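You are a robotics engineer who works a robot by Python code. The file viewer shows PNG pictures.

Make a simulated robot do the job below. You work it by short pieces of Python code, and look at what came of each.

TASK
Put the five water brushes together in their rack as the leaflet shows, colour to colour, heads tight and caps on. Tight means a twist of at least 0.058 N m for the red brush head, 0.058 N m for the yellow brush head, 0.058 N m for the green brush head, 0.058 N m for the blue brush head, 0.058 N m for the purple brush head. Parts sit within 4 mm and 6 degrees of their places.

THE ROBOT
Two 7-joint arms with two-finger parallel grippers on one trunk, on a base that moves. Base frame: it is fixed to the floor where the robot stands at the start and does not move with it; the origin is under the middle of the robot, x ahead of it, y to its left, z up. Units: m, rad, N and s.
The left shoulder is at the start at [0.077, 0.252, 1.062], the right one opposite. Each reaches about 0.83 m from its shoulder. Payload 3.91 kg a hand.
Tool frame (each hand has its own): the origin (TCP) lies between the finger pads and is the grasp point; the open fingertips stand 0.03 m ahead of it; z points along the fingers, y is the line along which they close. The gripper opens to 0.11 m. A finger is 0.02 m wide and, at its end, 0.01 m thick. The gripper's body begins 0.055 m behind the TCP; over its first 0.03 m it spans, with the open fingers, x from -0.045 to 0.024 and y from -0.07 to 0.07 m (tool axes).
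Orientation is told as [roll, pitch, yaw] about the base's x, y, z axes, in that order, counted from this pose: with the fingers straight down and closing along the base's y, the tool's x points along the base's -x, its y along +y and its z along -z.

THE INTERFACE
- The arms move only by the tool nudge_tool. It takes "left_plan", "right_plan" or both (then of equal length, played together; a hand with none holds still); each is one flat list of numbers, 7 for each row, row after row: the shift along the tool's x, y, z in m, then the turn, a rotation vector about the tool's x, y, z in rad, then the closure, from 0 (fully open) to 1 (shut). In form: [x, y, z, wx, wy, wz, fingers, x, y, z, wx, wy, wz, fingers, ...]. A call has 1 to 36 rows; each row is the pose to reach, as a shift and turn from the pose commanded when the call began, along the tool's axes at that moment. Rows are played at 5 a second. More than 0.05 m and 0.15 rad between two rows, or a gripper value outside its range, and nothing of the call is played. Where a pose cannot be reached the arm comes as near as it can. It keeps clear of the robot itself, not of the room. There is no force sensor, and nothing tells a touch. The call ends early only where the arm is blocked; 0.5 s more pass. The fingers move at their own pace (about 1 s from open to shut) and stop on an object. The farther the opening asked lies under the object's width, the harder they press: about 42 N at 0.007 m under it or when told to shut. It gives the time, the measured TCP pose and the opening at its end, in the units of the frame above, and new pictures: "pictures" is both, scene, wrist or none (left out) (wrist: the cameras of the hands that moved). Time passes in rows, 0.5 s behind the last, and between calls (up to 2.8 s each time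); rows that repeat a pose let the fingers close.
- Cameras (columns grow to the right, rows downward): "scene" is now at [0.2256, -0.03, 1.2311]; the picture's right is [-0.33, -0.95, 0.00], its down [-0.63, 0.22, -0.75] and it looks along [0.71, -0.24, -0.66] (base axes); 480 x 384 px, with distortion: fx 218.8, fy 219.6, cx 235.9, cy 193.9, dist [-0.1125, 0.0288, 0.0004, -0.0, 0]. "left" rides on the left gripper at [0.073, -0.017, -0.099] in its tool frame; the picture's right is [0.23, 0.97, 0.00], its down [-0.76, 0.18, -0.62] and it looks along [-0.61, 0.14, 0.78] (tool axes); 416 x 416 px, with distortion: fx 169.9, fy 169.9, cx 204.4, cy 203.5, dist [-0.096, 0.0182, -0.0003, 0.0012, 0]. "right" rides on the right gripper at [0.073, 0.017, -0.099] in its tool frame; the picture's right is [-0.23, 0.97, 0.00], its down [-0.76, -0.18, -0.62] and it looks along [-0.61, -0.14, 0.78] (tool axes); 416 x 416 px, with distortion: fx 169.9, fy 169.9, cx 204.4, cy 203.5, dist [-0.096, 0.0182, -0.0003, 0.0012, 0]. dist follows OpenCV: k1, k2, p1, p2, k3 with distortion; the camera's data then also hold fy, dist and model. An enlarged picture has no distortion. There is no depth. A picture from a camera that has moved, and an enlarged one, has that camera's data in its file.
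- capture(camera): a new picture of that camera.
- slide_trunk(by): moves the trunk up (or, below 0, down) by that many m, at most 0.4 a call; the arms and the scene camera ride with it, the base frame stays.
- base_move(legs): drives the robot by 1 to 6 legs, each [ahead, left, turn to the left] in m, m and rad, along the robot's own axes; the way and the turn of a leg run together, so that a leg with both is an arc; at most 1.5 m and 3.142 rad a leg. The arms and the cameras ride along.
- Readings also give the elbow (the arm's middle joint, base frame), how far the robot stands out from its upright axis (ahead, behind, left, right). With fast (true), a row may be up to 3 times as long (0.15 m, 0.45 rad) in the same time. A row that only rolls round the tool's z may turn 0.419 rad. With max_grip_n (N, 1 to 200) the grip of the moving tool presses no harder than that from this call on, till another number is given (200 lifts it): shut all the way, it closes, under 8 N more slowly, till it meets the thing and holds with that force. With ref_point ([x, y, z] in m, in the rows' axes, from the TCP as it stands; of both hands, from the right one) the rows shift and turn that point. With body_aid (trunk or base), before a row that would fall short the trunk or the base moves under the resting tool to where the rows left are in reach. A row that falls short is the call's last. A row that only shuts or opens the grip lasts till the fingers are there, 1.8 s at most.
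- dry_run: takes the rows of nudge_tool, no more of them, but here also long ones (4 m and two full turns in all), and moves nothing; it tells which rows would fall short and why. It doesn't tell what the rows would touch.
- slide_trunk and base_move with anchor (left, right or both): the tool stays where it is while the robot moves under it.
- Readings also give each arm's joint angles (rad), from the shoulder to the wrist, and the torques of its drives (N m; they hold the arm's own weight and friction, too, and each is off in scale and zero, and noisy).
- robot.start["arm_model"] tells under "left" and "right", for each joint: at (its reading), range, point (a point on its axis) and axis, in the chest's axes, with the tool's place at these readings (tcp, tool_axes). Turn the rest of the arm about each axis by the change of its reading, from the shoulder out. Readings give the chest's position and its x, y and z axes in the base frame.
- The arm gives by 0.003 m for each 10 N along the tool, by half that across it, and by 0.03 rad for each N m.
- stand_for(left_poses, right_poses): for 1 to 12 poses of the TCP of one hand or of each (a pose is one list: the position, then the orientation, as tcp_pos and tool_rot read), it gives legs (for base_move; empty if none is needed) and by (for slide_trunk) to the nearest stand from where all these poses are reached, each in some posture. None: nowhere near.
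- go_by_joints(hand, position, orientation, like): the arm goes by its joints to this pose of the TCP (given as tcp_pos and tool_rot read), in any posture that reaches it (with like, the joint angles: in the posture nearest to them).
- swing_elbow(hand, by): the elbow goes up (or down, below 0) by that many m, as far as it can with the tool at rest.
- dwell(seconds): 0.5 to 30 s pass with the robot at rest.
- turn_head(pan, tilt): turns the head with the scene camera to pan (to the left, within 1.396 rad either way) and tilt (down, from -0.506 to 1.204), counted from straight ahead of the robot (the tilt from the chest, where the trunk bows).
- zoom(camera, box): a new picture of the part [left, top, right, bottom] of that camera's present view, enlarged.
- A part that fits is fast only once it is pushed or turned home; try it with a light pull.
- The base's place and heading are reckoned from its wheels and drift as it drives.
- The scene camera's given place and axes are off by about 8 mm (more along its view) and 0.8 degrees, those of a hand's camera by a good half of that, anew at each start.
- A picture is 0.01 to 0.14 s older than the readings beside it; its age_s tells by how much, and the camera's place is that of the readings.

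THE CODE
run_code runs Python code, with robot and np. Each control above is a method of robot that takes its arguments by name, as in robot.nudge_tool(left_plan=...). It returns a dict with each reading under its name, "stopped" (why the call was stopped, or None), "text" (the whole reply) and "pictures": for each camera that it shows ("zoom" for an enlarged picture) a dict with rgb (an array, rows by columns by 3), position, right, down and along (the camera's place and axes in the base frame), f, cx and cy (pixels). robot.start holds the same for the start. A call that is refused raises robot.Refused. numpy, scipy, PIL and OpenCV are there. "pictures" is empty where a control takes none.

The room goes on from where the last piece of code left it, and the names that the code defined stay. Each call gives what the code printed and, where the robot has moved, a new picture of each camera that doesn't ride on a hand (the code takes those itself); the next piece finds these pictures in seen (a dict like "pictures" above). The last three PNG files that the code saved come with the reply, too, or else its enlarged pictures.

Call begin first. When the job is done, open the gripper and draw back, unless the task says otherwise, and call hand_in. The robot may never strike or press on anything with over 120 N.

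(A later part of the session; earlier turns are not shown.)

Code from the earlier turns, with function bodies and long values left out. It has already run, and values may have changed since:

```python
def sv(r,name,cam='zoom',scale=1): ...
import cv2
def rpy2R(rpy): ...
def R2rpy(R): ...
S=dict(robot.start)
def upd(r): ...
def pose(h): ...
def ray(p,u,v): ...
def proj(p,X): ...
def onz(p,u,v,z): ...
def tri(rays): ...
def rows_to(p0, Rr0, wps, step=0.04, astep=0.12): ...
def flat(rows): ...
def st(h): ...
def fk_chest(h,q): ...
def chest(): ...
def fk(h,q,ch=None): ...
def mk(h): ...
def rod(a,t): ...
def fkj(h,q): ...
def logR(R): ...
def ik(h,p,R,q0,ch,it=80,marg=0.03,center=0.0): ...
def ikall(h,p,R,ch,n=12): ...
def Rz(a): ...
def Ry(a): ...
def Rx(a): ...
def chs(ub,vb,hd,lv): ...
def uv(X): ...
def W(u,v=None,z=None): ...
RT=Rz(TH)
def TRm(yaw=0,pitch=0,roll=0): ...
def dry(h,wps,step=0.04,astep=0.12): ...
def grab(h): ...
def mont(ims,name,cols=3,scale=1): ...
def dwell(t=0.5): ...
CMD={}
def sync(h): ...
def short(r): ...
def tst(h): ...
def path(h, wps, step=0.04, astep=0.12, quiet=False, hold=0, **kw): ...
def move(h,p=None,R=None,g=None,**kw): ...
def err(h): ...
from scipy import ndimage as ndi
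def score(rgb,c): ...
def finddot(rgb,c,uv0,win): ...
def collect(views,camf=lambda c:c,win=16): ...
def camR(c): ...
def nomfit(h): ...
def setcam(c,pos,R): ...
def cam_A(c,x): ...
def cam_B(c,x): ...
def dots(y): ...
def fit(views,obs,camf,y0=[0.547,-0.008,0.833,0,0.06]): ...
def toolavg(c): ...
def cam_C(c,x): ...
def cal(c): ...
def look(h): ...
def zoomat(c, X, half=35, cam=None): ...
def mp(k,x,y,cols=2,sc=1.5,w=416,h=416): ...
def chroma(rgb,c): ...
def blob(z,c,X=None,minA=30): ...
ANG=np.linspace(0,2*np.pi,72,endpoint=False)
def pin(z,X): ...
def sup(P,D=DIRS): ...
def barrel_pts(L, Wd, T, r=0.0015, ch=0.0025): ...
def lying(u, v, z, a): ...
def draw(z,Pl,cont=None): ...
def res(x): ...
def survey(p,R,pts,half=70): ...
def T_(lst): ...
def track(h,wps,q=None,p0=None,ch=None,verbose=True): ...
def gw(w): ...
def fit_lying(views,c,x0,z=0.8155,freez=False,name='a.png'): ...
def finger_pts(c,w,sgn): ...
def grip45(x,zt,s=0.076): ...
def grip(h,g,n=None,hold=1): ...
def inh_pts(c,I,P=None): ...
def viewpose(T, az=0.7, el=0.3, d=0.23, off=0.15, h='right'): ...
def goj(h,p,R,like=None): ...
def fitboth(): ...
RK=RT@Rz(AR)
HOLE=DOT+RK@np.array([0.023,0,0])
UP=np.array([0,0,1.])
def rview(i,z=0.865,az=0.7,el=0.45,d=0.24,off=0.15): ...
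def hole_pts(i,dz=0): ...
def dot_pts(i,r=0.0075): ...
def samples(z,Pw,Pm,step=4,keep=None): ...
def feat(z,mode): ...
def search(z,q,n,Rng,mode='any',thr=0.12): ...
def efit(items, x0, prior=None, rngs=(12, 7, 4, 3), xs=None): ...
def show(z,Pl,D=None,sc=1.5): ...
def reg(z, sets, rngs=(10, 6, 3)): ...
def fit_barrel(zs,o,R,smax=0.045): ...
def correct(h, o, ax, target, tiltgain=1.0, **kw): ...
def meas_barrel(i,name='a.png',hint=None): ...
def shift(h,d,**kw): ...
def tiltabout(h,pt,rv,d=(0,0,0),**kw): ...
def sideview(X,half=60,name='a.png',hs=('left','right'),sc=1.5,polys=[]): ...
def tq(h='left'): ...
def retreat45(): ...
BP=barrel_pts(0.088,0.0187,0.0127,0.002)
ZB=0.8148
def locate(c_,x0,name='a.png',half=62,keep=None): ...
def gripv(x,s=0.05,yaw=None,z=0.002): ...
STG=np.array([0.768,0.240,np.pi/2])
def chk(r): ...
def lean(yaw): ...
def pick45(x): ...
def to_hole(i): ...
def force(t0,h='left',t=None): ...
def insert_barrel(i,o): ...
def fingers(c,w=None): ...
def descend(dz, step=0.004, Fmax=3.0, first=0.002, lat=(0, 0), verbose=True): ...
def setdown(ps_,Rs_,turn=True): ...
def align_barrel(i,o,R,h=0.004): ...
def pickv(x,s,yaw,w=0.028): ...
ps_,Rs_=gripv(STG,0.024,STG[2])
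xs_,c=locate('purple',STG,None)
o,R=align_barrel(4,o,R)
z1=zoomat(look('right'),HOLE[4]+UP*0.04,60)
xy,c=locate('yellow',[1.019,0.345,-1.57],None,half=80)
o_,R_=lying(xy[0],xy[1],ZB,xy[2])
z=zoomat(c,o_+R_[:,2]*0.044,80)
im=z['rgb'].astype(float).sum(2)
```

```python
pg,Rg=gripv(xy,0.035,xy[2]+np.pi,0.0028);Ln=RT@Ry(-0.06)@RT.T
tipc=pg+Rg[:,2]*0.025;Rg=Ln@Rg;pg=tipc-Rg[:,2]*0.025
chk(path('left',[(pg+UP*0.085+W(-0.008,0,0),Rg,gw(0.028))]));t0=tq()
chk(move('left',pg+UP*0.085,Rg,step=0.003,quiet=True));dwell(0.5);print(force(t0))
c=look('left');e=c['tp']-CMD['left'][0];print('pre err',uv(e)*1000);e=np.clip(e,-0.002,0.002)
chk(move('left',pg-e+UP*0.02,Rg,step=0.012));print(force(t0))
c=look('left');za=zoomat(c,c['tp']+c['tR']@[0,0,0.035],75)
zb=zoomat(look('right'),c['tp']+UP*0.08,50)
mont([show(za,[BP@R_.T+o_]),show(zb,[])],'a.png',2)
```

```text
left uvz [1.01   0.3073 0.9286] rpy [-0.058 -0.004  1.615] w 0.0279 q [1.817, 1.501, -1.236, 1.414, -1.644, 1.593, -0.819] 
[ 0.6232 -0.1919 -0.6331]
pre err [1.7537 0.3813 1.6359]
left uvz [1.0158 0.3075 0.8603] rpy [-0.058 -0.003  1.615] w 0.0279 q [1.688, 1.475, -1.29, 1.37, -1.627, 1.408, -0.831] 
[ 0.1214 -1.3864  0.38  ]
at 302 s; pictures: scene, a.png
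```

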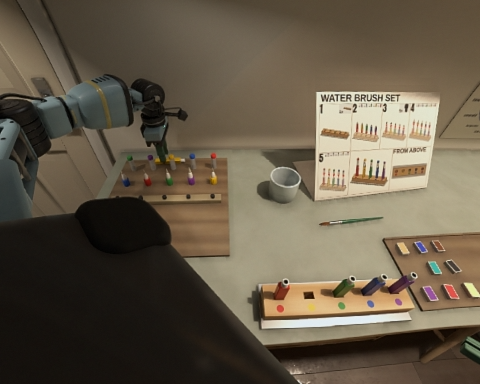

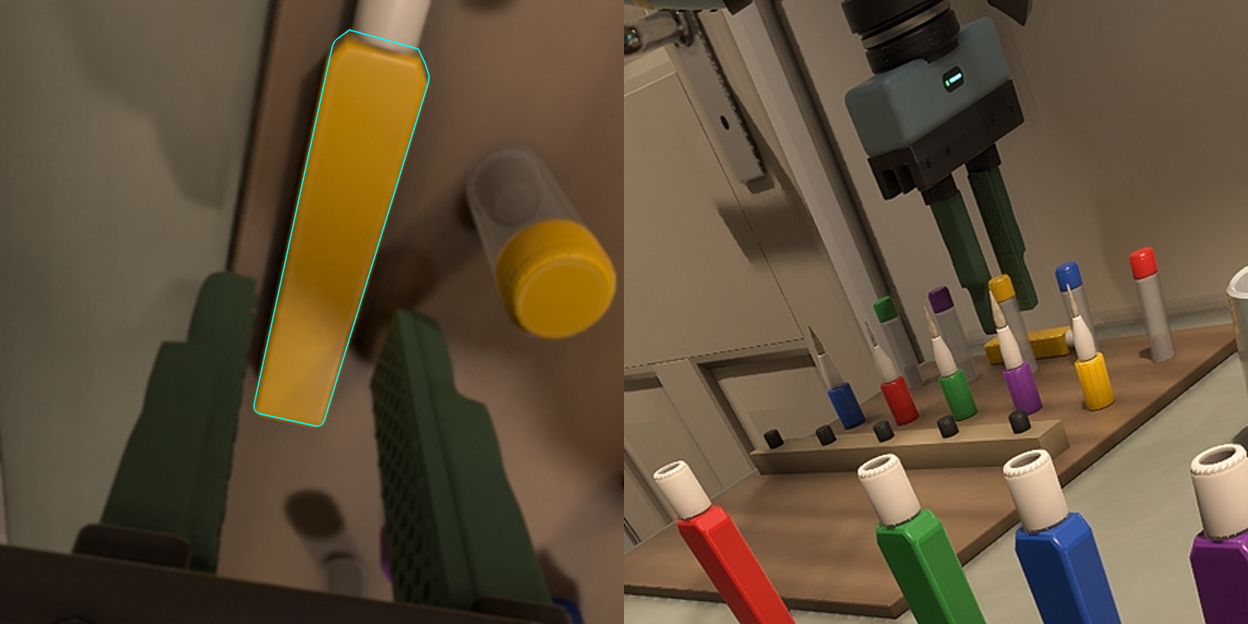

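```python
done,F=descend(0.0195,step=0.006,lat=(0.0008,0));tst('left');assert done>0.018
grip('left',1.0,22);assert 0.016<S['left_grip_width']<0.021
chk(shift('left',[0,0,0.09],step=0.015))
ps_,Rs_=gripv(STG,0.035,STG[2]+np.pi)
chk(path('left',[(W(0.85,0.30,0.935),TRm(1.615,0)),(W(0.80,0.29,0.93),TRm(2.6,0)),(W(0.78,0.28,0.92),TRm(3.6,0)),(ps_+UP*0.07,Rs_),(ps_+UP*0.016,Rs_)],step=0.025,astep=0.12))
c=look('left');zb=zoomat(c,c['tp']+c['tR']@[0,0,0.025],70)
setdown(ps_,Rs_)
xs_,c=locate('yellow',STG,None)
mont([show(zb,[]),c['im']],'a.png',2)
```

```text
[(8.0, [1.0, 0.1, -1.3]), (14.0, [0.7, 0.6, -0.9]), (19.5, [1.3, -0.2, -2.1])]
left uvz [1.0161 0.3067 0.8397] rpy [-0.058 -0.003  1.615] w 0.0279 q [1.651, 1.463, -1.306, 1.358, -1.623, 1.356, -0.829] 
width 0.0182
left uvz [1.0162 0.3088 0.9298] rpy [-0.058 -0.003  1.615] w 0.0182 q [1.77, 1.485, -1.175, 1.381, -1.656, 1.606, -0.841] 
left uvz [0.7678 0.2761 0.8568] rpy [-0.004  0.004 -1.578] w 0.0182 q [1.677, 1.834, -1.45, 2.356, -1.691, 1.307, 2.906] 
[(6.0, [0.1, -0.2, -0.9]), (10.0, [-0.1, -0.5, -0.3]), (14.0, [0.1, 0.1, -0.4]), (16.0, [0.3, -0.3, -2.0])]
left uvz [0.7677 0.2767 0.8415] rpy [-0.004  0.003 -1.57 ] w 0.0182 q [1.651, 1.82, -1.48, 2.344, -1.728, 1.267, 2.925] 
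width 0.034
yellow bottom u,v,heading,z [0.768  0.2422 1.5716 0.8148] rms 1.33
yellow edge fit [0.7678 0.2416 1.5787] 0.65
at 328 s; pictures: scene, a.png
```

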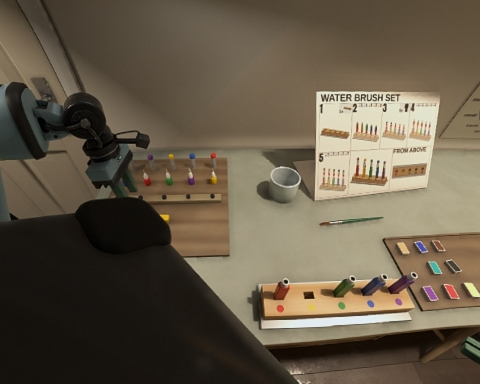

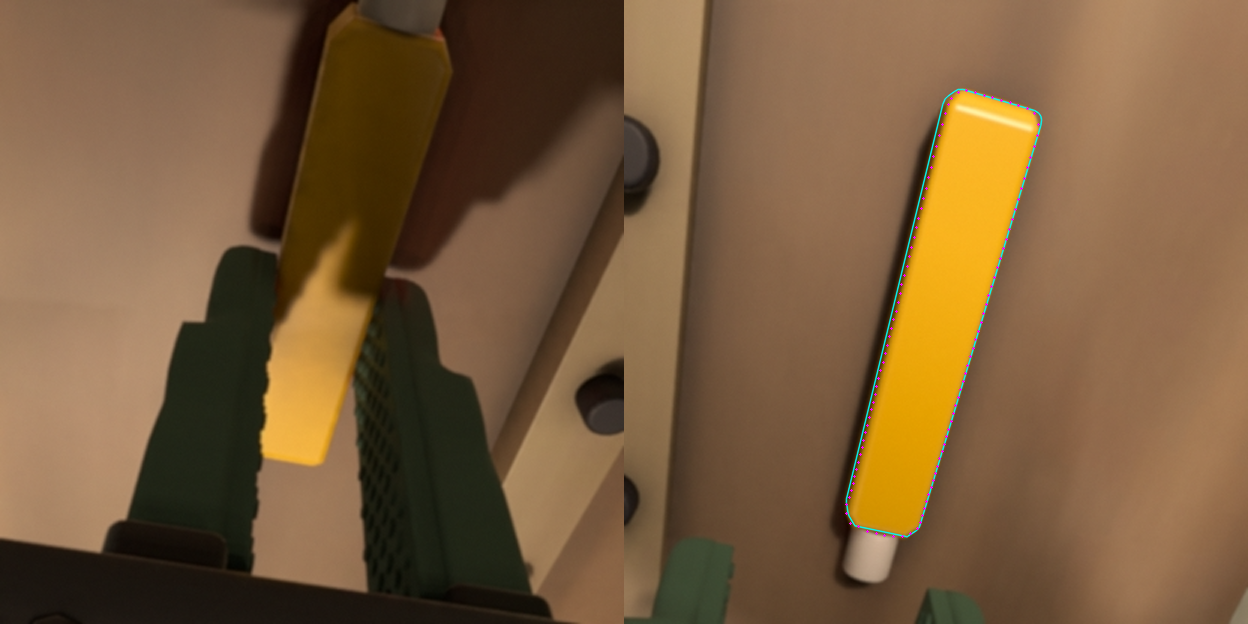

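```python
pick45(xs_)
o,R=to_hole(1)
o,R=align_barrel(1,o,R)
o,R=meas_barrel(1)
```

```text
pre err [0.475  0.6149 1.8729]
(array([-0.5, -0.9,  2. ]), array([ 2.4,  0.7, -7.4])) [-5.19 -2.09  8.1   3.11  0.34 -0.51 -0.04]
width 0.018
left uvz [ 0.5846 -0.0783  0.9672] rpy [-0.002 -0.789 -3.135] w 0.018 q [1.883, 0.663, -1.316, 1.813, -0.963, 1.443, 1.941] 
elbow [0.7955 0.2174 1.0548]
(array([-1.4,  0.7,  0.7]), array([ 2.8,  3.6, -7.1]))
reg [0.3 0.3] [0.1 0.4] offset mm [-1.61 -0.14 10.68] axis [0.023 0.002 1.   ] wide [-0.038 -0.999  0.003] 0.72
reg [ 0.1 -0.1] [0.2 0.4] offset mm [ 0.18 -0.32  4.17] axis [0.03 0.01 1.  ] wide [-0.009 -1.     0.01 ] 0.81
reg [ 0.1 -0.1] [0.2 0.4] offset mm [ 0.18 -0.32  4.17] axis [0.03  0.009 1.   ] wide [-0.01 -1.    0.01] 0.81
at 344 s; pictures: scene, a.png
```

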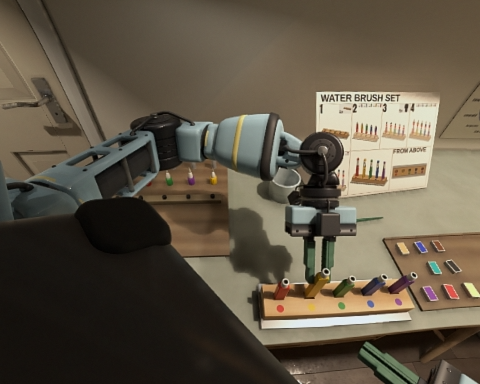

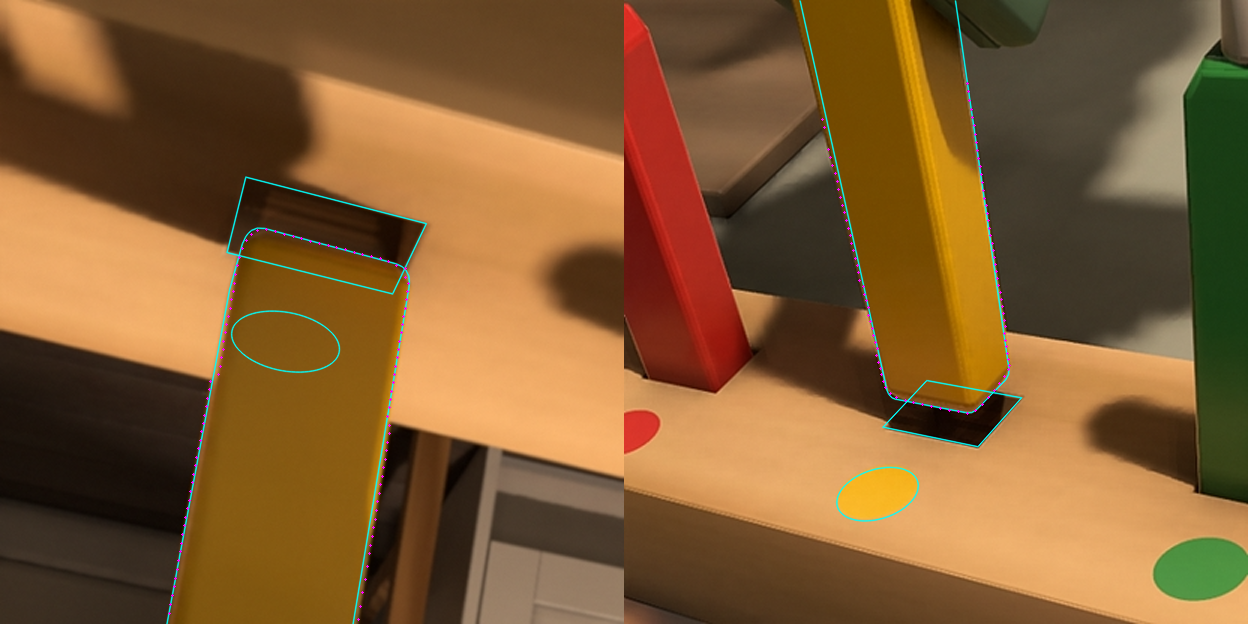

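```python
assert insert_barrel(1,o)
retreat45()
NT=HOLE+UP*0.072
chk(path('left',[(W(0.60,-0.08,1.02),TRm(2.4,0)),(NT[1]+W(0,0.02,0.065),TRm(1.57,0))]));dwell(0.5)
cl=look('left');cr=look('right')
zl=zoomat(cl,NT[1],30);zl2=zoomat(cl,NT[2],30);zr=zoomat(cr,NT[1],30)
mont([show(zl,[]),show(zl2,[]),show(zr,[]),cv2.resize(cr['rgb'],None,fx=1.5,fy=1.5)],'a.png',2)
```

```text
0.002 F [-0.5 -0.2 -0.4] e [ 0.2 -0.6 -1.3]
0.006 F [-0.8 -0.9 -0.9] e [-0.4 -0.4 -0.6]
0.014 F [ 0.2 -0.7 -0. ] e [ 0.7 -0.3 -0.8]
0.022 F [-0.5 -1.1 -1.3] e [ 0.  -0.3 -2. ]
0.028 F [ 0.2 -1.2 -0.4] e [ 0.3 -0.3 -2.1]
0.03 F [-0.4 -1.1  0.6] e [-0.3 -0.1 -0.3]
0.032 F [ 0.1 -0.2  6. ] e [-0.2 -0.4  1.6]
width 0.032
left uvz [ 0.6195 -0.078   0.9948] rpy [-0.002 -0.788 -3.127] w 0.032 q [1.92, 0.677, -1.271, 1.721, -0.915, 1.545, 1.901] 
left uvz [ 0.563  -0.0567  0.9766] rpy [ 0.004 -0.002  1.564] w 0.032 q [2.154, 0.483, -1.421, 2.122, -1.424, 1.691, 0.876]
at 357 s; pictures: scene, a.png
```

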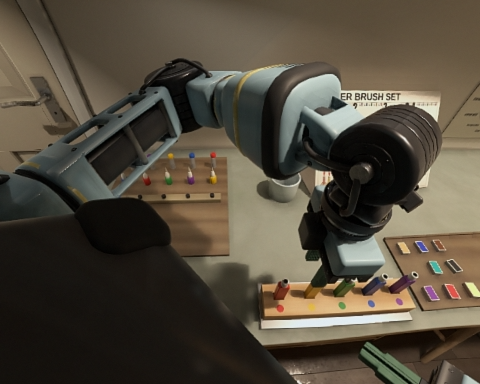

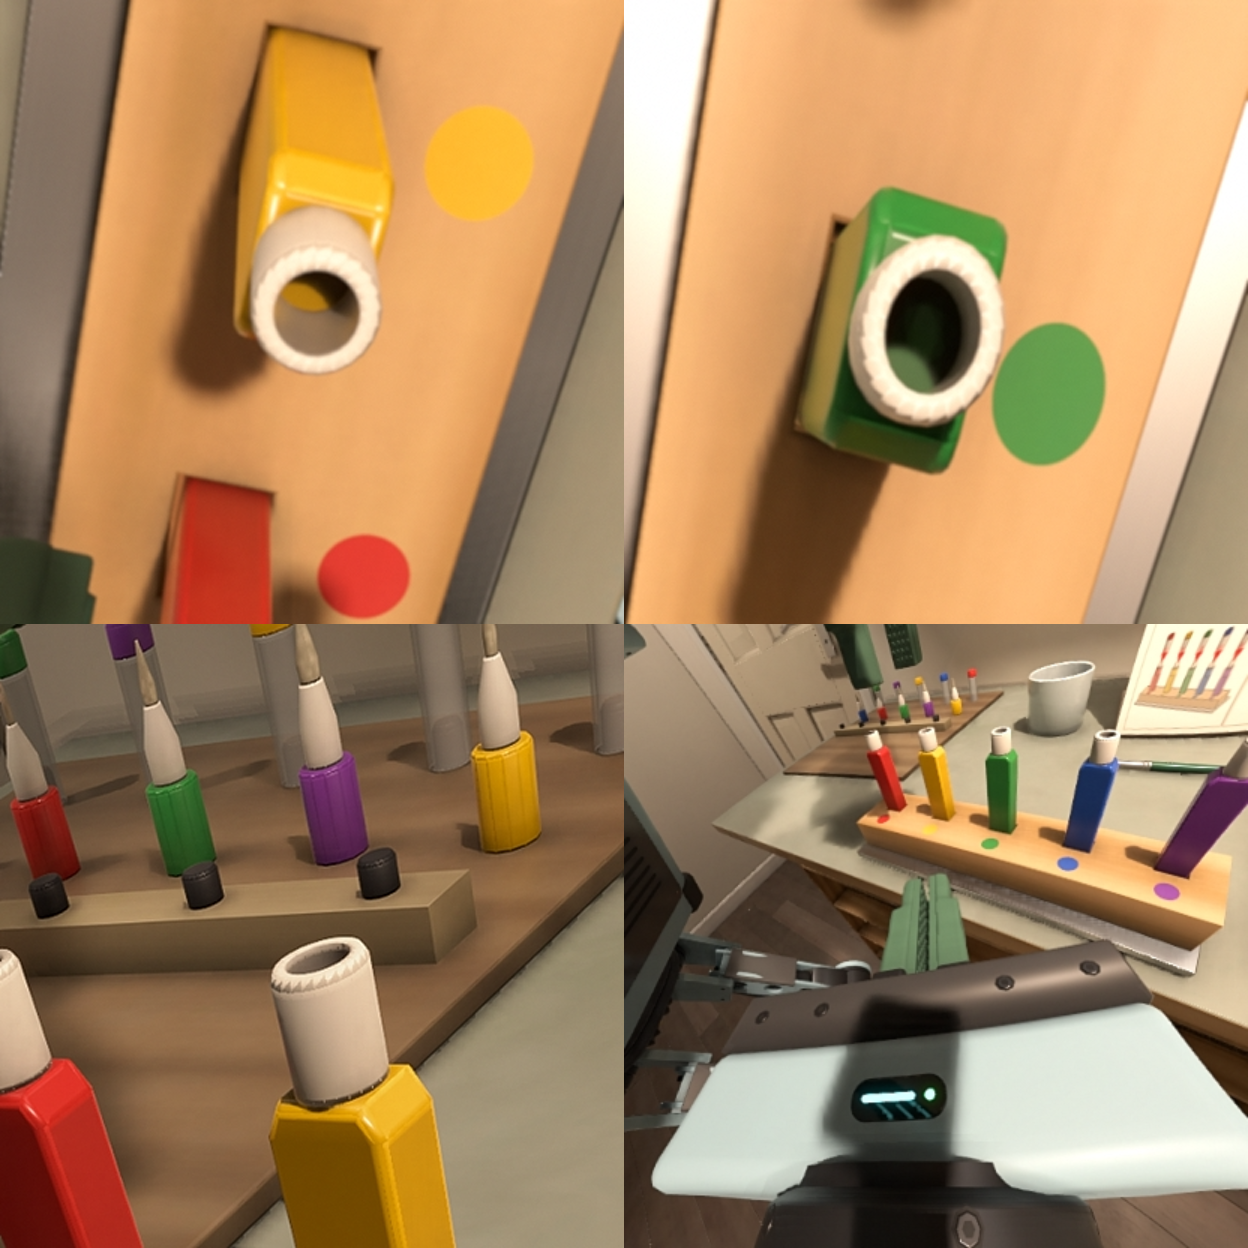

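```python
CIRC=np.stack([np.cos(ANG),np.sin(ANG),0*ANG],1)
def cyl(prof): return np.vstack([CIRC*r+[0,0,h] for r,h in prof])
U=cyl([(1,0)])
items=[]
for z in(zl,zr):
    items.append((z,U,lambda x,P:P*x[3]+x[:3],'dark',None))
    items.append((z,cyl([(1,0),(1,-1)]),lambda x,P:P*[x[4],x[4],0.013]+x[:3]-[0,0,0.0006],'any',lambda X,n:X[:,2]>-0.9))
X0,e=tri([ray(zl,*mp(0,317,313)),ray(zr,*mp(2,321,959))]);print(uv(X0),e)
x,m,D=efit(items,np.r_[X0,0.004,0.006],rngs=(6,4,3));print(uv(x[:3]),RK.T@(x[:3]-HOLE[1]),x[3:],m)
ia=[show(z,[U*x[3]+x[:3],cyl([(x[4],-0.0006),(x[4],-0.0136)])+x[:3]],D) for z in(zl,zr)]
PL=np.array([W(0.8438-0.0029*k,0.1293+0.0681*k,0.828) for k in range(5)])
chk(path('left',[(W(0.68,0.05,1.0),TRm(0.8,0)),(W(0.80,0.13,0.95),TRm(0,-0.3)),(W(0.815,0.13,0.875),TRm(0,-0.55))]));dwell(0.5)
c=look('left');zp1=zoomat(c,PL[0],30)
chk(path('left',[(W(0.80,0.13,0.93),TRm(0,0)),(W(0.842,0.14,0.89),TRm(1.57,0))]));dwell(0.5)
c=look('left');zp2=zoomat(c,PL[0],30);zp3=zoomat(look('right'),PL[0],30)
mont(ia+[show(zp1,[]),show(zp2,[])],'a.png',2);mont([show(zp3,[])],'b.png',1)
```

```text
[ 0.5632 -0.0788  0.9108] [0.0005473326301563504, 0.0005473326301563257]
[ 0.5632 -0.0787  0.9108] [-0.0003 -0.0006  0.0715] [0.004  0.0062] 0.9704772030358417
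left uvz [0.8151 0.1282 0.8757] rpy [ 0.003 -0.547 -0.002] w 0.032 q [1.742, 1.307, -1.468, 2.354, -2.314, 1.635, -1.283] 
left uvz [0.8403 0.1423 0.8914] rpy [-0.001  0.     1.569] w 0.032 q [1.77, 1.347, -1.311, 1.991, -1.651, 1.562, -0.136]
at 366 s; pictures: scene, a.png, b.png
```

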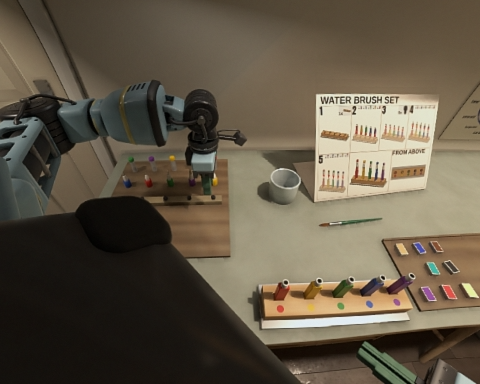

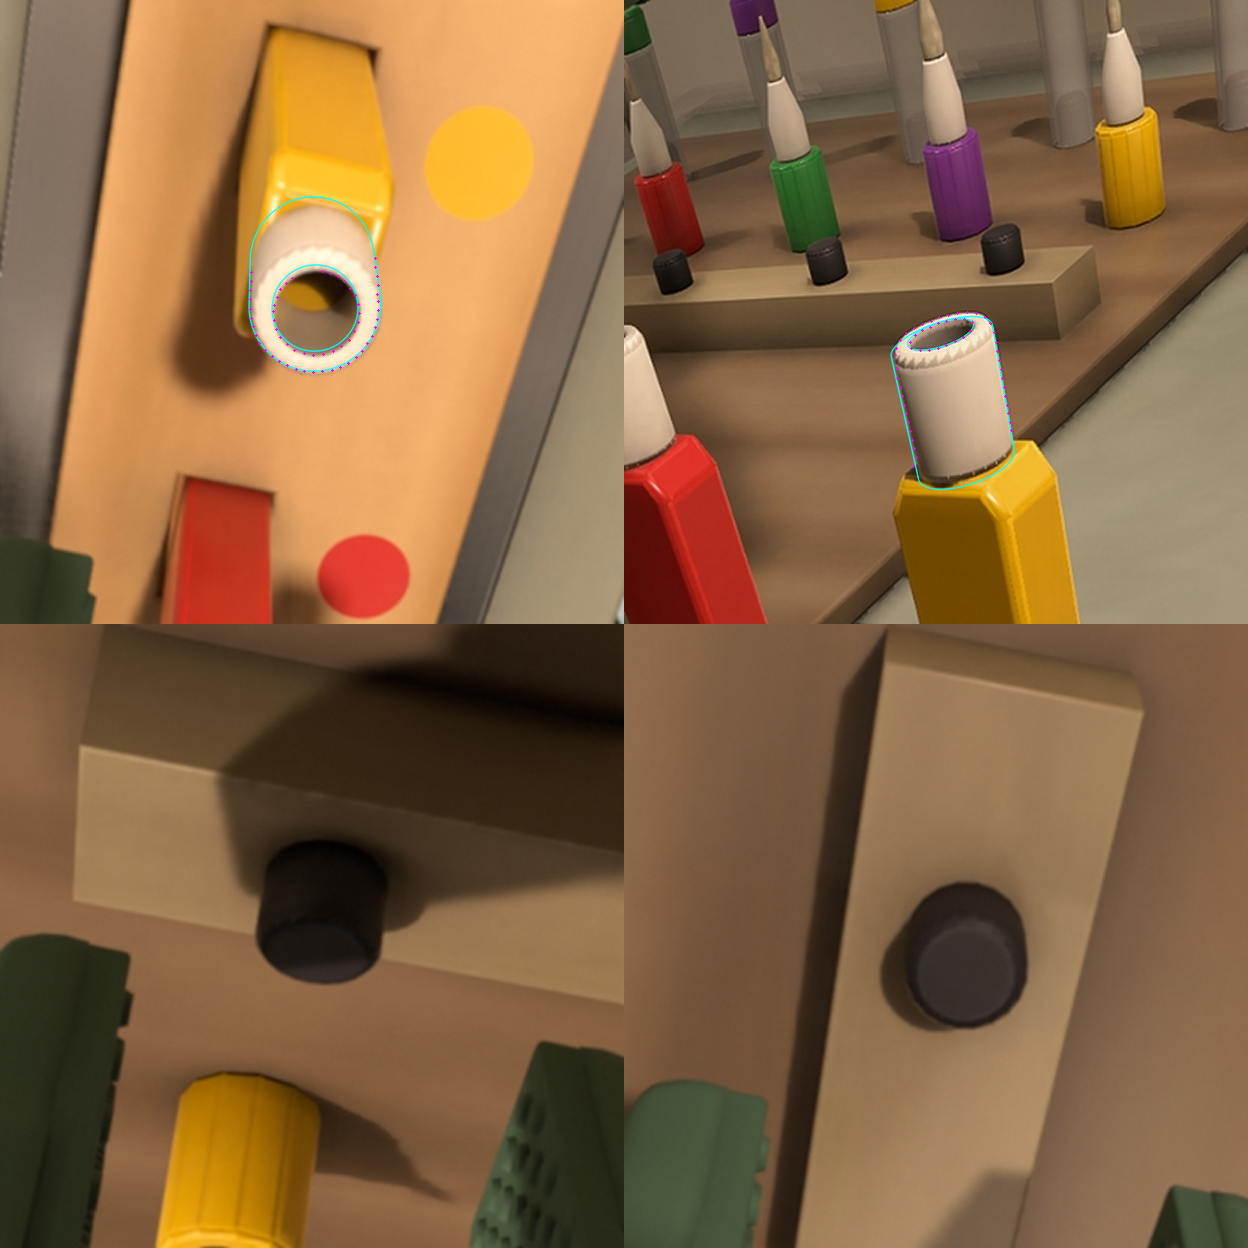

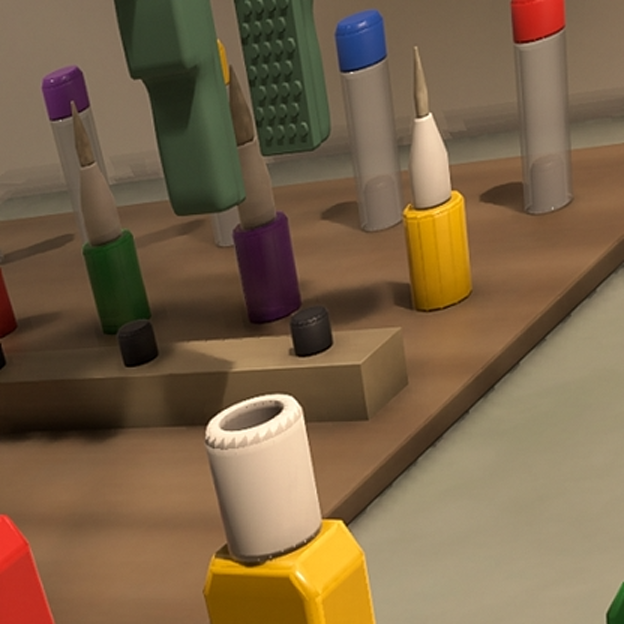

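```python
def plughead(r,h): return cyl([(r-0.0004,0),(r,0.0004),(r,h-0.0008),(r-0.0008,h)])
U2=cyl([(0.93,0),(1,0.05),(1,0.9),(0.85,1)])
X0,e=tri([ray(zp1,*mp(2,320,912)),ray(zp2,*mp(3,966,955)),ray(zp3,311/1.5,331/1.5)]);print(uv(X0),e)
f=lambda x,P:P*[x[3],x[3],x[4]]+x[:3]
x,m,D=efit([(z,U2,f,'dark',None) for z in(zp1,zp2,zp3)],np.r_[X0-UP*0.004,0.0052,0.008],rngs=(8,5,3));print(uv(x[:3]),x[3:],m)
mont([show(z,[f(x,U2)],D,1) for z in(zp1,zp2,zp3)],'a.png',3)
print('bar corner',uv(tri([ray(zp1,*mp(2,81,746)),ray(zp2,*mp(3,1142,712)),ray(zp3,362/1.5,362/1.5)])[0]))
```

```text
[0.8415 0.1292 0.8271] [0.0003982909802321411, 0.0010376397591825414, 0.0010621426495426528]
[0.8413 0.1294 0.8225] [0.0058 0.0089] 0.42878173010611936
bar corner [0.831  0.105  0.8228]
at 366 s; pictures: a.png
```

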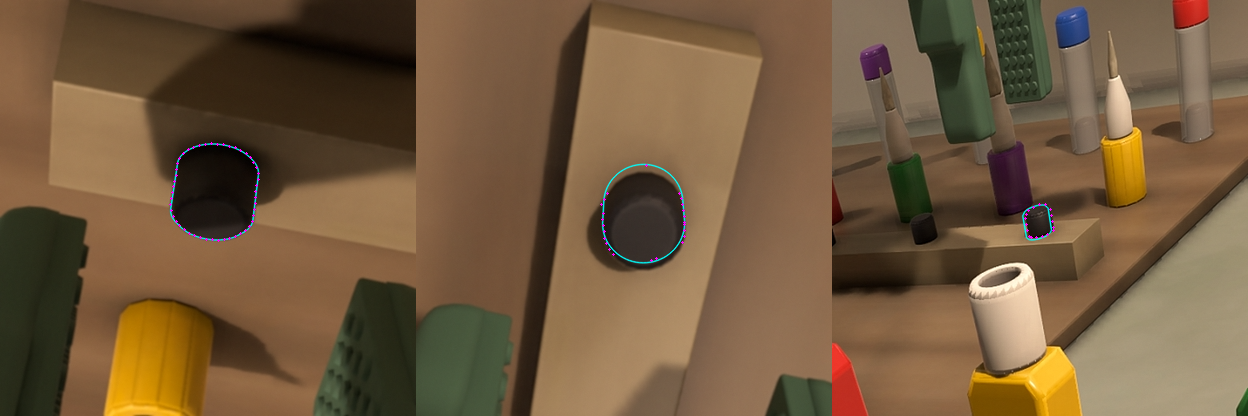

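```python
PH=plughead(0.0057,0.0085);ZBAR=0.8225
def fit_upright(z,P,X0,mode,keep=None,rngs=(16,10,5,3)):
    f=lambda x,Q:Q+X0+W(x[0],x[1],0)
    x,m,D=efit([(z,P,f,mode,keep)],[0,0],rngs=rngs,prior=lambda x:x/0.005);return X0+W(x[0],x[1],0),m,D
def centre_over(X,P,mode,hover,Rg,w,keep=None,tol=0.0007,half=30,dz=0.0,init=None):
    # X: foot of the upright part; hover: TCP height above the foot
    for k in range(4):
        dwell(0.5);c=look('left');z=zoomat(c,X+UP*dz,half)
        if init: X=init(z,X)
        X,m,D=fit_upright(z,P,X,mode,keep)
        t=c['tR'].T@(X-c['tp']);e=c['tR']@np.array([t[0],t[1]-0.0004,0]);print('part',uv(X),'in tool',(t*1000).round(1),round(m,2))
        if np.linalg.norm(e)<tol: break
        chk(move('left',CMD['left'][0]+e*[1,1,0],quiet=True))
    return X,t,show(z,[P+X],D)
def pick_plug(k):
    X=PL[k].copy();X[2]=ZBAR;Rg=TRm(1.57,0)
    chk(path('left',[(X+UP*0.10,Rg,gw(0.022)),(X+UP*0.047,Rg)],step=0.025,quiet=True))
    X,t,im=centre_over(X,PH,'dark',0.047,Rg,0.022,dz=0.004)
    done,F=descend(t[2]-0.0312,step=0.005,Fmax=3.5);tst('left')
    grip('left',1.0,20);assert 0.009<S['left_grip_width']<0.013
    t0=tq();chk(shift('left',[0,0,0.004],step=0.002,quiet=True));print('pull',force(t0))
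    chk(shift('left',[0,0,0.016],step=0.004,quiet=True));print('pull',force(t0))
    c=look('left');z=zoomat(c,c['tp']+c['tR']@[0,0,0.034],30)
    return im,z,c
PL=np.array([W(0.8413-0.0029*k,0.1297+0.068*k,ZBAR) for k in range(5)])
im,z,c=pick_plug(0)
zr=zoomat(look('right'),c['tp']+c['tR']@[0,0,0.034],30)
mont([im,show(z,[]),show(zr,[])],'a.png',2)
```

```text
part [0.841  0.1297 0.8225] in tool [ 0.6 -0.7 47.2] 0.49
part [0.8416 0.1291 0.8225] in tool [ 0.5  0.3 47.5] 0.49
[(7.0, [-1.3, 1.7, 4.1])]
left uvz [0.8419 0.1307 0.8641] rpy [-0.002  0.     1.566] w 0.0223 q [1.775, 1.311, -1.382, 1.963, -1.686, 1.503, -0.126] 
width 0.0002
Traceback (most recent call last):
  File "code64", line 27, in <module>
    im,z,c=pick_plug(0)
           ~~~~~~~~~^^^
  File "code64", line 21, in pick_plug
    grip('left',1.0,20);assert 0.009<S['left_grip_width']<0.013
                               ^^^^^^^^^^^^^^^^^^^^^^^^^^^^^^^^
AssertionError
at 371 s; pictures: scene, 536_zoom.png, 540_zoom.png
```

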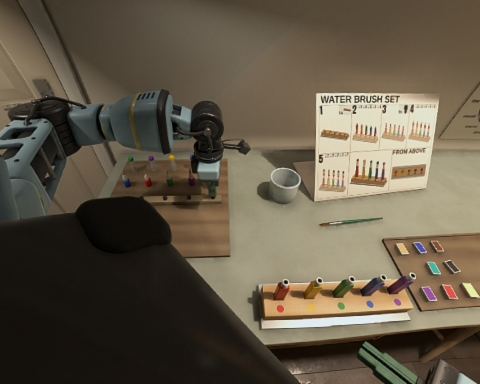

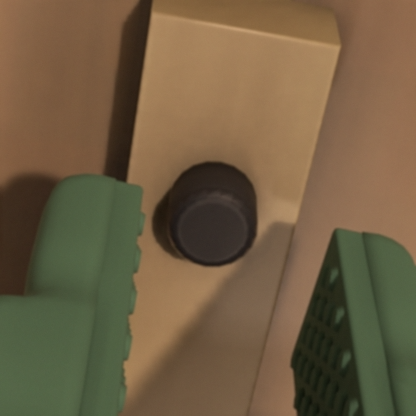

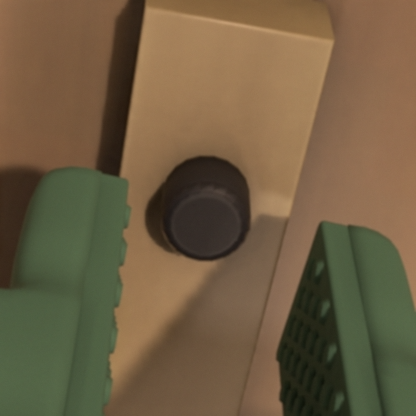

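```python
grip('left',gw(0.022))
def pick_plug(k,first=True):
    X=PL[k].copy();X[2]=ZBAR;Rg=TRm(1.57,0)
    chk(path('left',([(X+UP*0.10,Rg,gw(0.022))] if first else [])+[(X+UP*0.047,Rg)],step=0.025,quiet=True))
    X,t,im=centre_over(X,PH,'dark',0.047,Rg,0.022,dz=0.004)
    dz=t[2]-0.0312
    done,F=descend(dz,step=0.003,Fmax=4.5,first=dz-0.006);tst('left')
    if F[2]>4.5: chk(shift('left',[0,0,0.002],quiet=True))
    grip('left',1.0,20);assert 0.009<S['left_grip_width']<0.013
    t0=tq();chk(shift('left',[0,0,0.004],step=0.002,quiet=True));print('pull',force(t0))
    chk(shift('left',[0,0,0.016],step=0.004,quiet=True));print('pull',force(t0))
    c=look('left');z=zoomat(c,c['tp']+c['tR']@[0,0,0.034],30)
    return im,z,c
im,z,c=pick_plug(0,False)
zr=zoomat(look('right'),c['tp']+c['tR']@[0,0,0.034],30)
mont([im,show(z,[]),show(zr,[])],'a.png',2)
```

```text
width 0.0219
part [0.842  0.1299 0.8225] in tool [ 0.2 -0.1 49. ] 0.72
[(np.float64(14.8), [0.5, -0.8, -1.6]), (np.float64(17.8), [0.4, 0.1, -0.6])]
left uvz [0.8405 0.1301 0.854 ] rpy [-0.002  0.     1.566] w 0.0219 q [1.751, 1.307, -1.386, 1.96, -1.702, 1.48, -0.126] 
width 0.0107
pull [ 0.7898 -0.9523 -1.6186]
pull [ 0.7292 -0.4235 -1.799 ]
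at 379 s; pictures: scene, a.png
```

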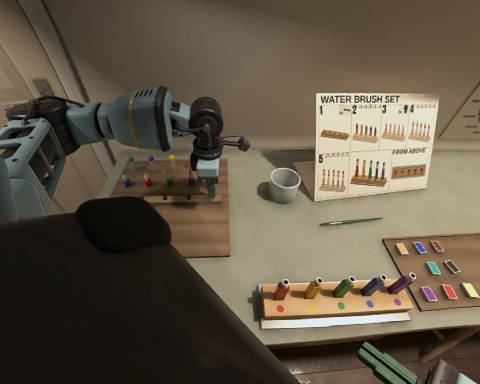

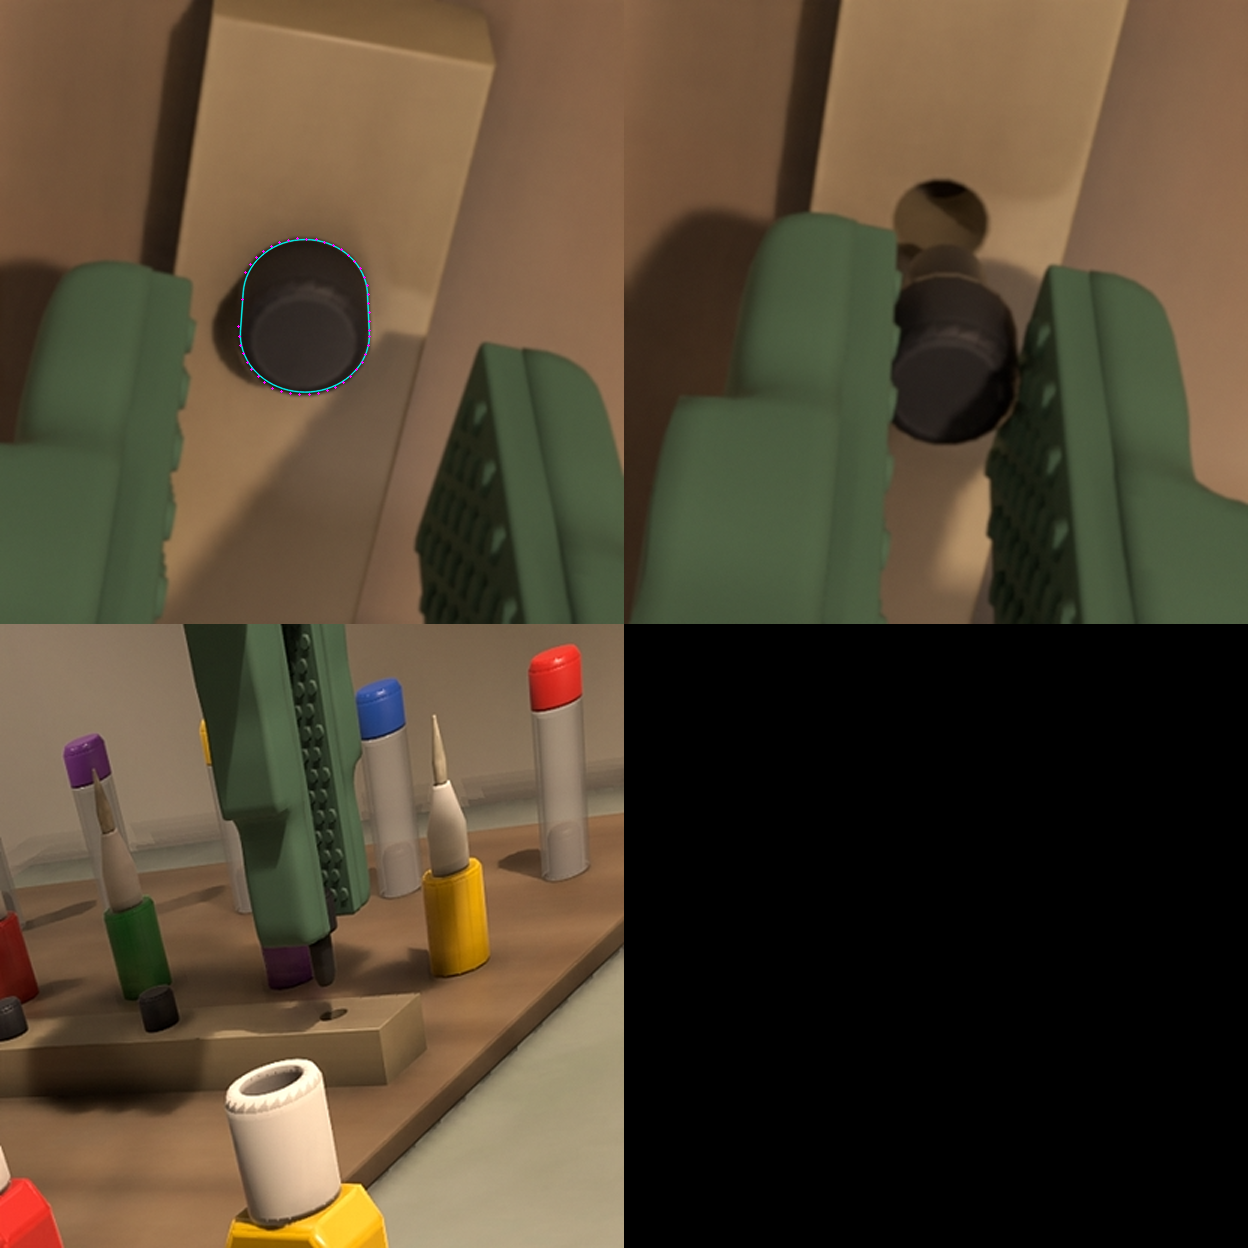

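```python
ZN=0.9108;NT=HOLE.copy();NT[:,2]=ZN
Rp=TRm(0.7,0)
def plug_to(i,h=0.020):
    rview(i,z=0.915,el=0.25,d=0.22,off=0.1)
    p=CMD['left'][0].copy();p[2]=0.99
    t=NT[i]+UP*(0.0315+h)
    chk(path('left',[(p,None),(W(0.68,0.02,1.01),TRm(1.0,0)),(t+W(0.02,0,0.03),Rp),(t+UP*0.02,Rp)],quiet=True))
    chk(move('left',t,Rp,step=0.007));dwell(0.5)
plug_to(0)
cl=look('left');cr=look('right');zl=zoomat(cl,NT[0]+UP*0.01,30);zr=zoomat(cr,NT[0]+UP*0.008,30)
mont([show(zl,[]),show(zr,[])],'a.png',2)
```

```text
left uvz [ 0.5628 -0.0159  0.963 ] rpy [0.008 0.001 0.7  ] w 0.0107 q [2.03, 0.571, -1.372, 2.274, -1.482, 1.726, 0.065]
at 384 s; pictures: scene, a.png
```

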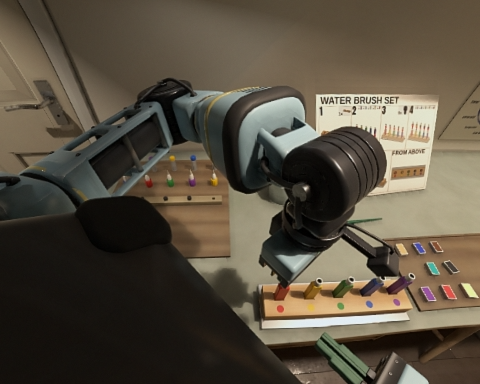

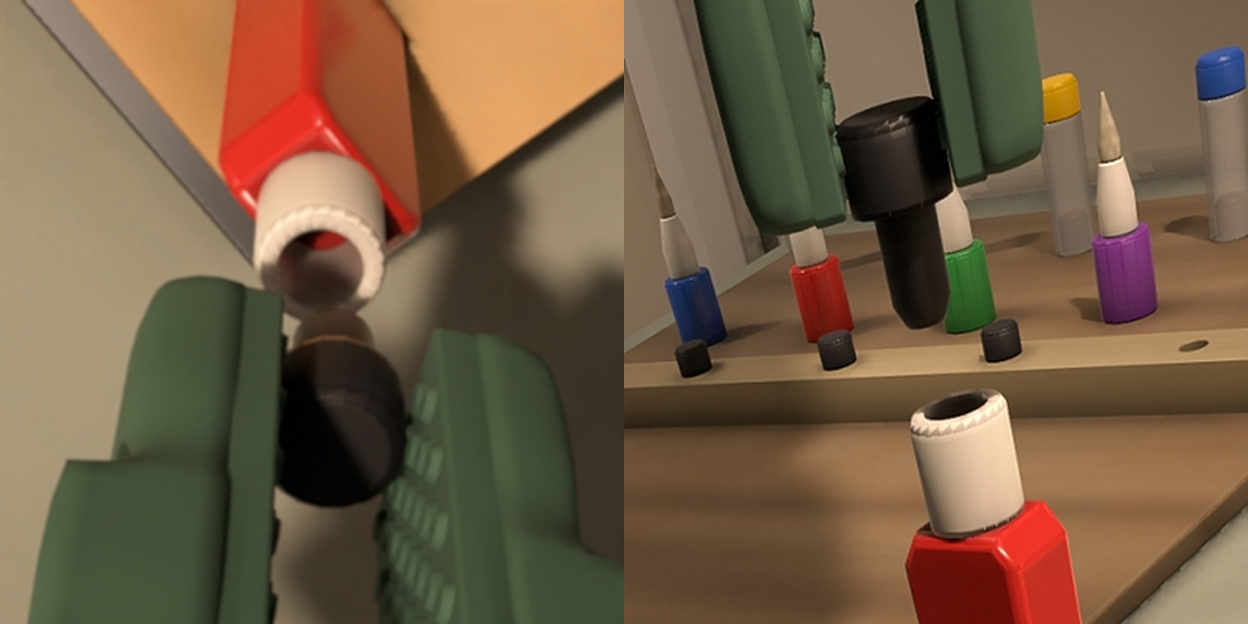

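```python
NECK=cyl([(0.0054,0),(0.0061,-0.0007),(0.0061,-0.0135)]);BORE=cyl([(0.0039,0)])
def fit_neck(zl,zr,X0,bore=True,lkeep=None,rngs=(14,9,5,3)):
    f=lambda x,P:P+X0+x
    toward=zl['position']-X0;toward[2]=0;toward/=np.linalg.norm(toward)
    it=[(zr,NECK,f,'bright',lambda X,n:X[:,2]>-0.012),(zl,NECK,f,'bright',lambda X,n:(X@toward>-0.003))]
    if bore: it+=[(zl,BORE,f,'dark',lambda X,n:(X@toward>-0.002))]
    x,m,D=efit(it,np.zeros(3),rngs=rngs,prior=lambda x:x/0.003);return X0+x,m,D
def stem(r=0.0035,L=0.012,rt=0.0022,tl=0.003): return cyl([(r,0),(r,-L+tl),(rt,-L)])
N,m,D=fit_neck(zl,zr,NT[0]);print(uv(N),m)
P0=cl['tp']+cl['tR']@[0,0.0004,0.0313]
US=cyl([(1,0),(1,-0.75),(0.62,-1)])
fh=lambda x,P:P*[x[3],x[3],x[4]]+P0+x[:3];fs=lambda x,P:P*[x[5],x[5],x[6]]+P0+x[:3]
x,m2,D2=efit([(zl,U2,fh,'dark',None),(zr,U2,fh,'dark',None),(zr,US,fs,'dark',lambda X,n:X[:,2]<-0.2),(zl,US,fs,'dark',lambda X,n:X[:,2]<-0.6)],[0,0,0,0.0057,0.0085,0.0035,0.012],rngs=(14,9,5,3));print(x,m2)
print('offset',RK.T@(P0+x[:3]-N)*1000)
mont([show(z,[NECK+N,BORE+N,fh(x,U2),fs(x,US)],D+D2) for z in(zl,zr)],'a.png',2)
```

```text
[ 0.5629 -0.0169  0.91  ] 1.123942755180272
[ 0.0004  0.0006 -0.001   0.0059  0.0084  0.0036  0.0122] 0.393163968966455
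offset [-0.2286  1.7223 21.4442]
at 384 s; pictures: a.png
```

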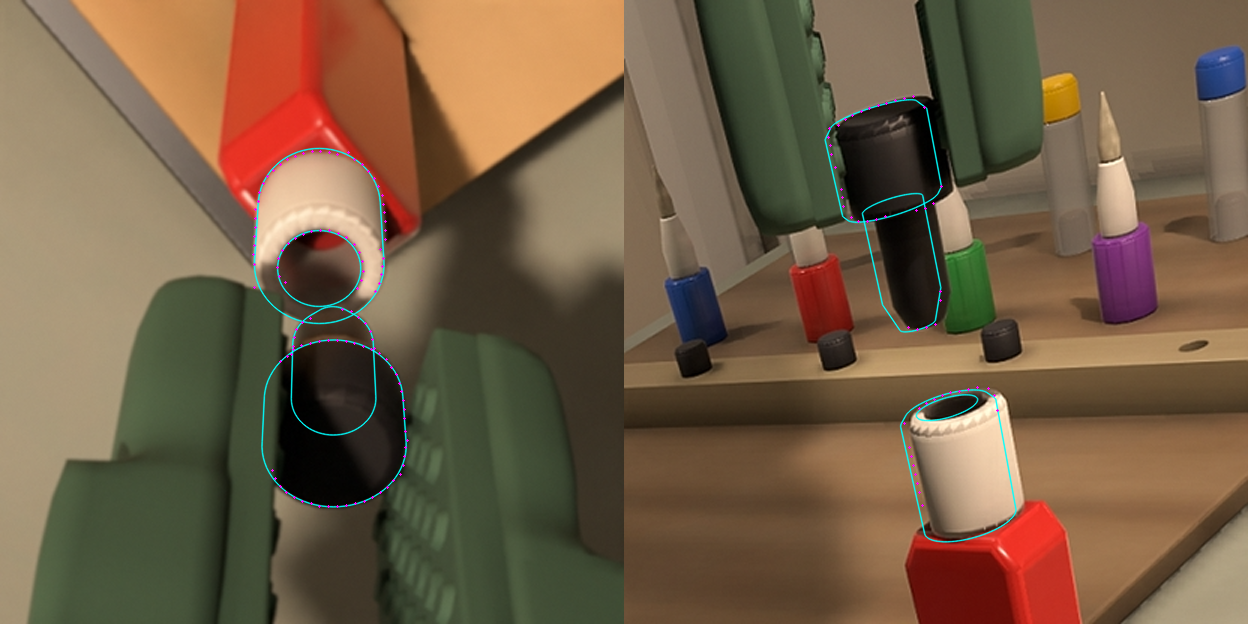

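```python
PH=plughead(0.00575,0.0085);STEM=stem(0.0035,0.012,0.0022,0.003)
def reg_neck(zl,zr,X0,bore=True,lim=-0.003):
    toward=zl['position']-X0;toward[2]=0;toward/=np.linalg.norm(toward)
    f=lambda x,P:P+X0+W(x[0],x[1],0)
    it=[(zl,NECK,f,'bright',lambda X,n:(X@toward>lim))]
    if bore: it+=[(zl,BORE,f,'dark',lambda X,n:(X@toward>-0.002))]
    x,m,D=efit(it,[0,0],rngs=(16,10,5,3),prior=lambda x:x/0.003);N=X0+W(x[0],x[1],0)
    g=lambda x,P:P+N+x[0]*zr['right']+x[1]*zr['down']
    x,m2,D2=efit([(zr,NECK,g,'bright',lambda X,n:X[:,2]>-0.0125)],[0,0],rngs=(16,10,5,3),prior=lambda x:x/0.003)
    zr['position']=zr['position']-x[0]*zr['right']-x[1]*zr['down']
    return N,(round(m,2),round(m2,2),(x*1000).round(1).tolist()),D+D2,x[0]*zr['right']+x[1]*zr['down']
def meas_plug(i,name='a.png'):
    cl=look('left');cr=look('right');zl=zoomat(cl,NT[i]+UP*0.01,30);zr=zoomat(cr,NT[i]+UP*0.008,30)
    N,info,D,sh=reg_neck(zl,zr,NT[i])
    P0=cl['tp']+cl['tR']@PIN;f=lambda x,P:P+P0+x
    x,m,D2=efit([(zl,PH,f,'dark',None),(zr,PH,f,'dark',None),(zr,STEM,f,'dark',lambda X,n:X[:,2]<-0.002),(zl,STEM,f,'dark',lambda X,n:X[:,2]<-0.007)],np.zeros(3),rngs=(12,7,4,3),prior=lambda x:x/0.002)
    P=P0+x;print('neck',uv(N),info,'plug in tool',(cl['tR'].T@(P-cl['tp'])*1000).round(1),round(m,2),'offset',(RK.T@(P-N)*1000).round(2))
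    ims=[show(z,[NECK+N,BORE+N,PH+P,STEM+P],D+D2) for z in(zl,zr)]
    if name: mont(ims,name,2)
    return P-N,N,ims
PIN=np.array([0,0.0004,0.0318])
e,N,ims=meas_plug(0)
```

```text
neck [ 0.5626 -0.0171  0.9108] (np.float64(1.09), np.float64(0.17), [1.4, 0.4]) plug in tool [-0.2  0.8 31.7] 0.43 offset [-0.29  1.69 21.3 ]
at 384 s; pictures: a.png
```

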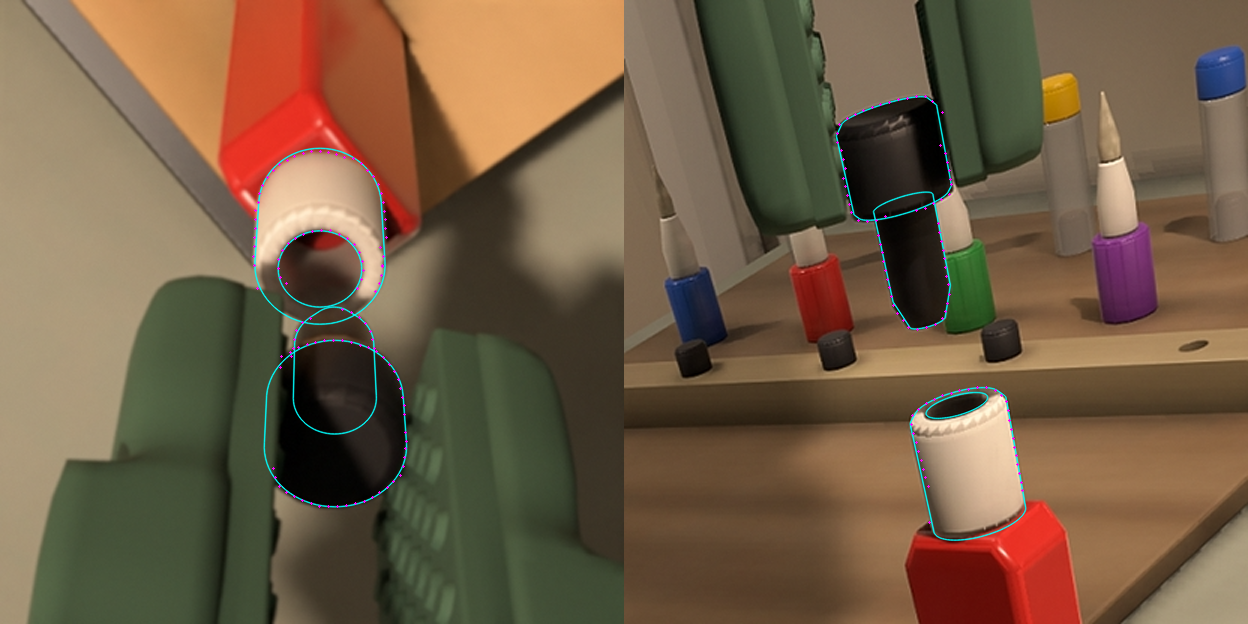

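```python
def align(meas,i,e,h,tol=0.0006,n=5):
    ims=None
    for k in range(n):
        if np.linalg.norm(e[:2])<tol and e[2]<h+0.0015: break
        chk(move('left',CMD['left'][0]-e*[0.85,0.85,1]+UP*h,step=0.003,quiet=True));dwell(0.5)
        e,N,ims=meas(i,None)
    assert np.linalg.norm(e[:2])<0.001,e
    return e,ims
e,ims=align(meas_plug,0,e,0.016)
def push(gaps,h0,Fmax,t0=None,verbose=True):
    # lower so that the nominal gap takes the given values; returns log
    z0=CMD['left'][0][2]-h0;log=[]
    for g in gaps:
        p=CMD['left'][0].copy();p[2]=z0+g;chk(move('left',p,step=0.0015,quiet=True))
        if t0 is None: t0=tq()
        F=force(t0);log.append((round(g*1000,1),F.round(1).tolist(),round(float(pose('left')[0][2]-z0)*1000,1)))
        if F[2]>Fmax: break
    if verbose:
        for l in log: print(l)
    return g,F,t0,z0
g,F,t0,z0=push([0.0125,0.010,0.008,0.006,0.004,0.002,0.0,-0.001],e[2],5)
zr=zoomat(look('right'),NT[0]+UP*0.002,30)
mont([ims[1],show(zr,[])],'a.png',2)
```

```text
neck [ 0.5621 -0.0169  0.9108] (np.float64(0.98), np.float64(0.27), [1.8, 0.2]) plug in tool [ 0.4  0.6 30.8] 0.64 offset [-0.38  0.51 16.13]
neck [ 0.5613 -0.0174  0.9108] (np.float64(0.94), np.float64(0.27), [1.9, -0.1]) plug in tool [ 0.4  0.6 30.7] 0.7 offset [-0.35 -0.53 16.07]
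neck [ 0.5618 -0.0175  0.9108] (np.float64(1.07), np.float64(0.22), [1.5, 0.0]) plug in tool [ 0.1  0.7 31.1] 0.55 offset [ 0.73 -0.49 16.05]
neck [ 0.5617 -0.0176  0.9108] (np.float64(1.06), np.float64(0.25), [1.5, 0.0]) plug in tool [ 0.1  0.7 31.1] 0.53 offset [ 0.74 -0.46 16.05]
neck [ 0.562  -0.0173  0.9108] (np.float64(1.14), np.float64(0.43), [1.2, -2.4]) plug in tool [-1.2  0.9 33.4] 0.69 offset [ 0.5   1.64 13.79]
Traceback (most recent call last):
  File "code69", line 10, in <module>
    e,ims=align(meas_plug,0,e,0.016)
          ~~~~~^^^^^^^^^^^^^^^^^^^^^
  File "code69", line 8, in align
    assert np.linalg.norm(e[:2])<0.001,e
           ^^^^^^^^^^^^^^^^^^^^^^^^^^^
AssertionError: [0.0008 0.0015 0.0138]
at 389 s; pictures: scene, 597_zoom.png, 602_zoom.png, 603_zoom.png
```

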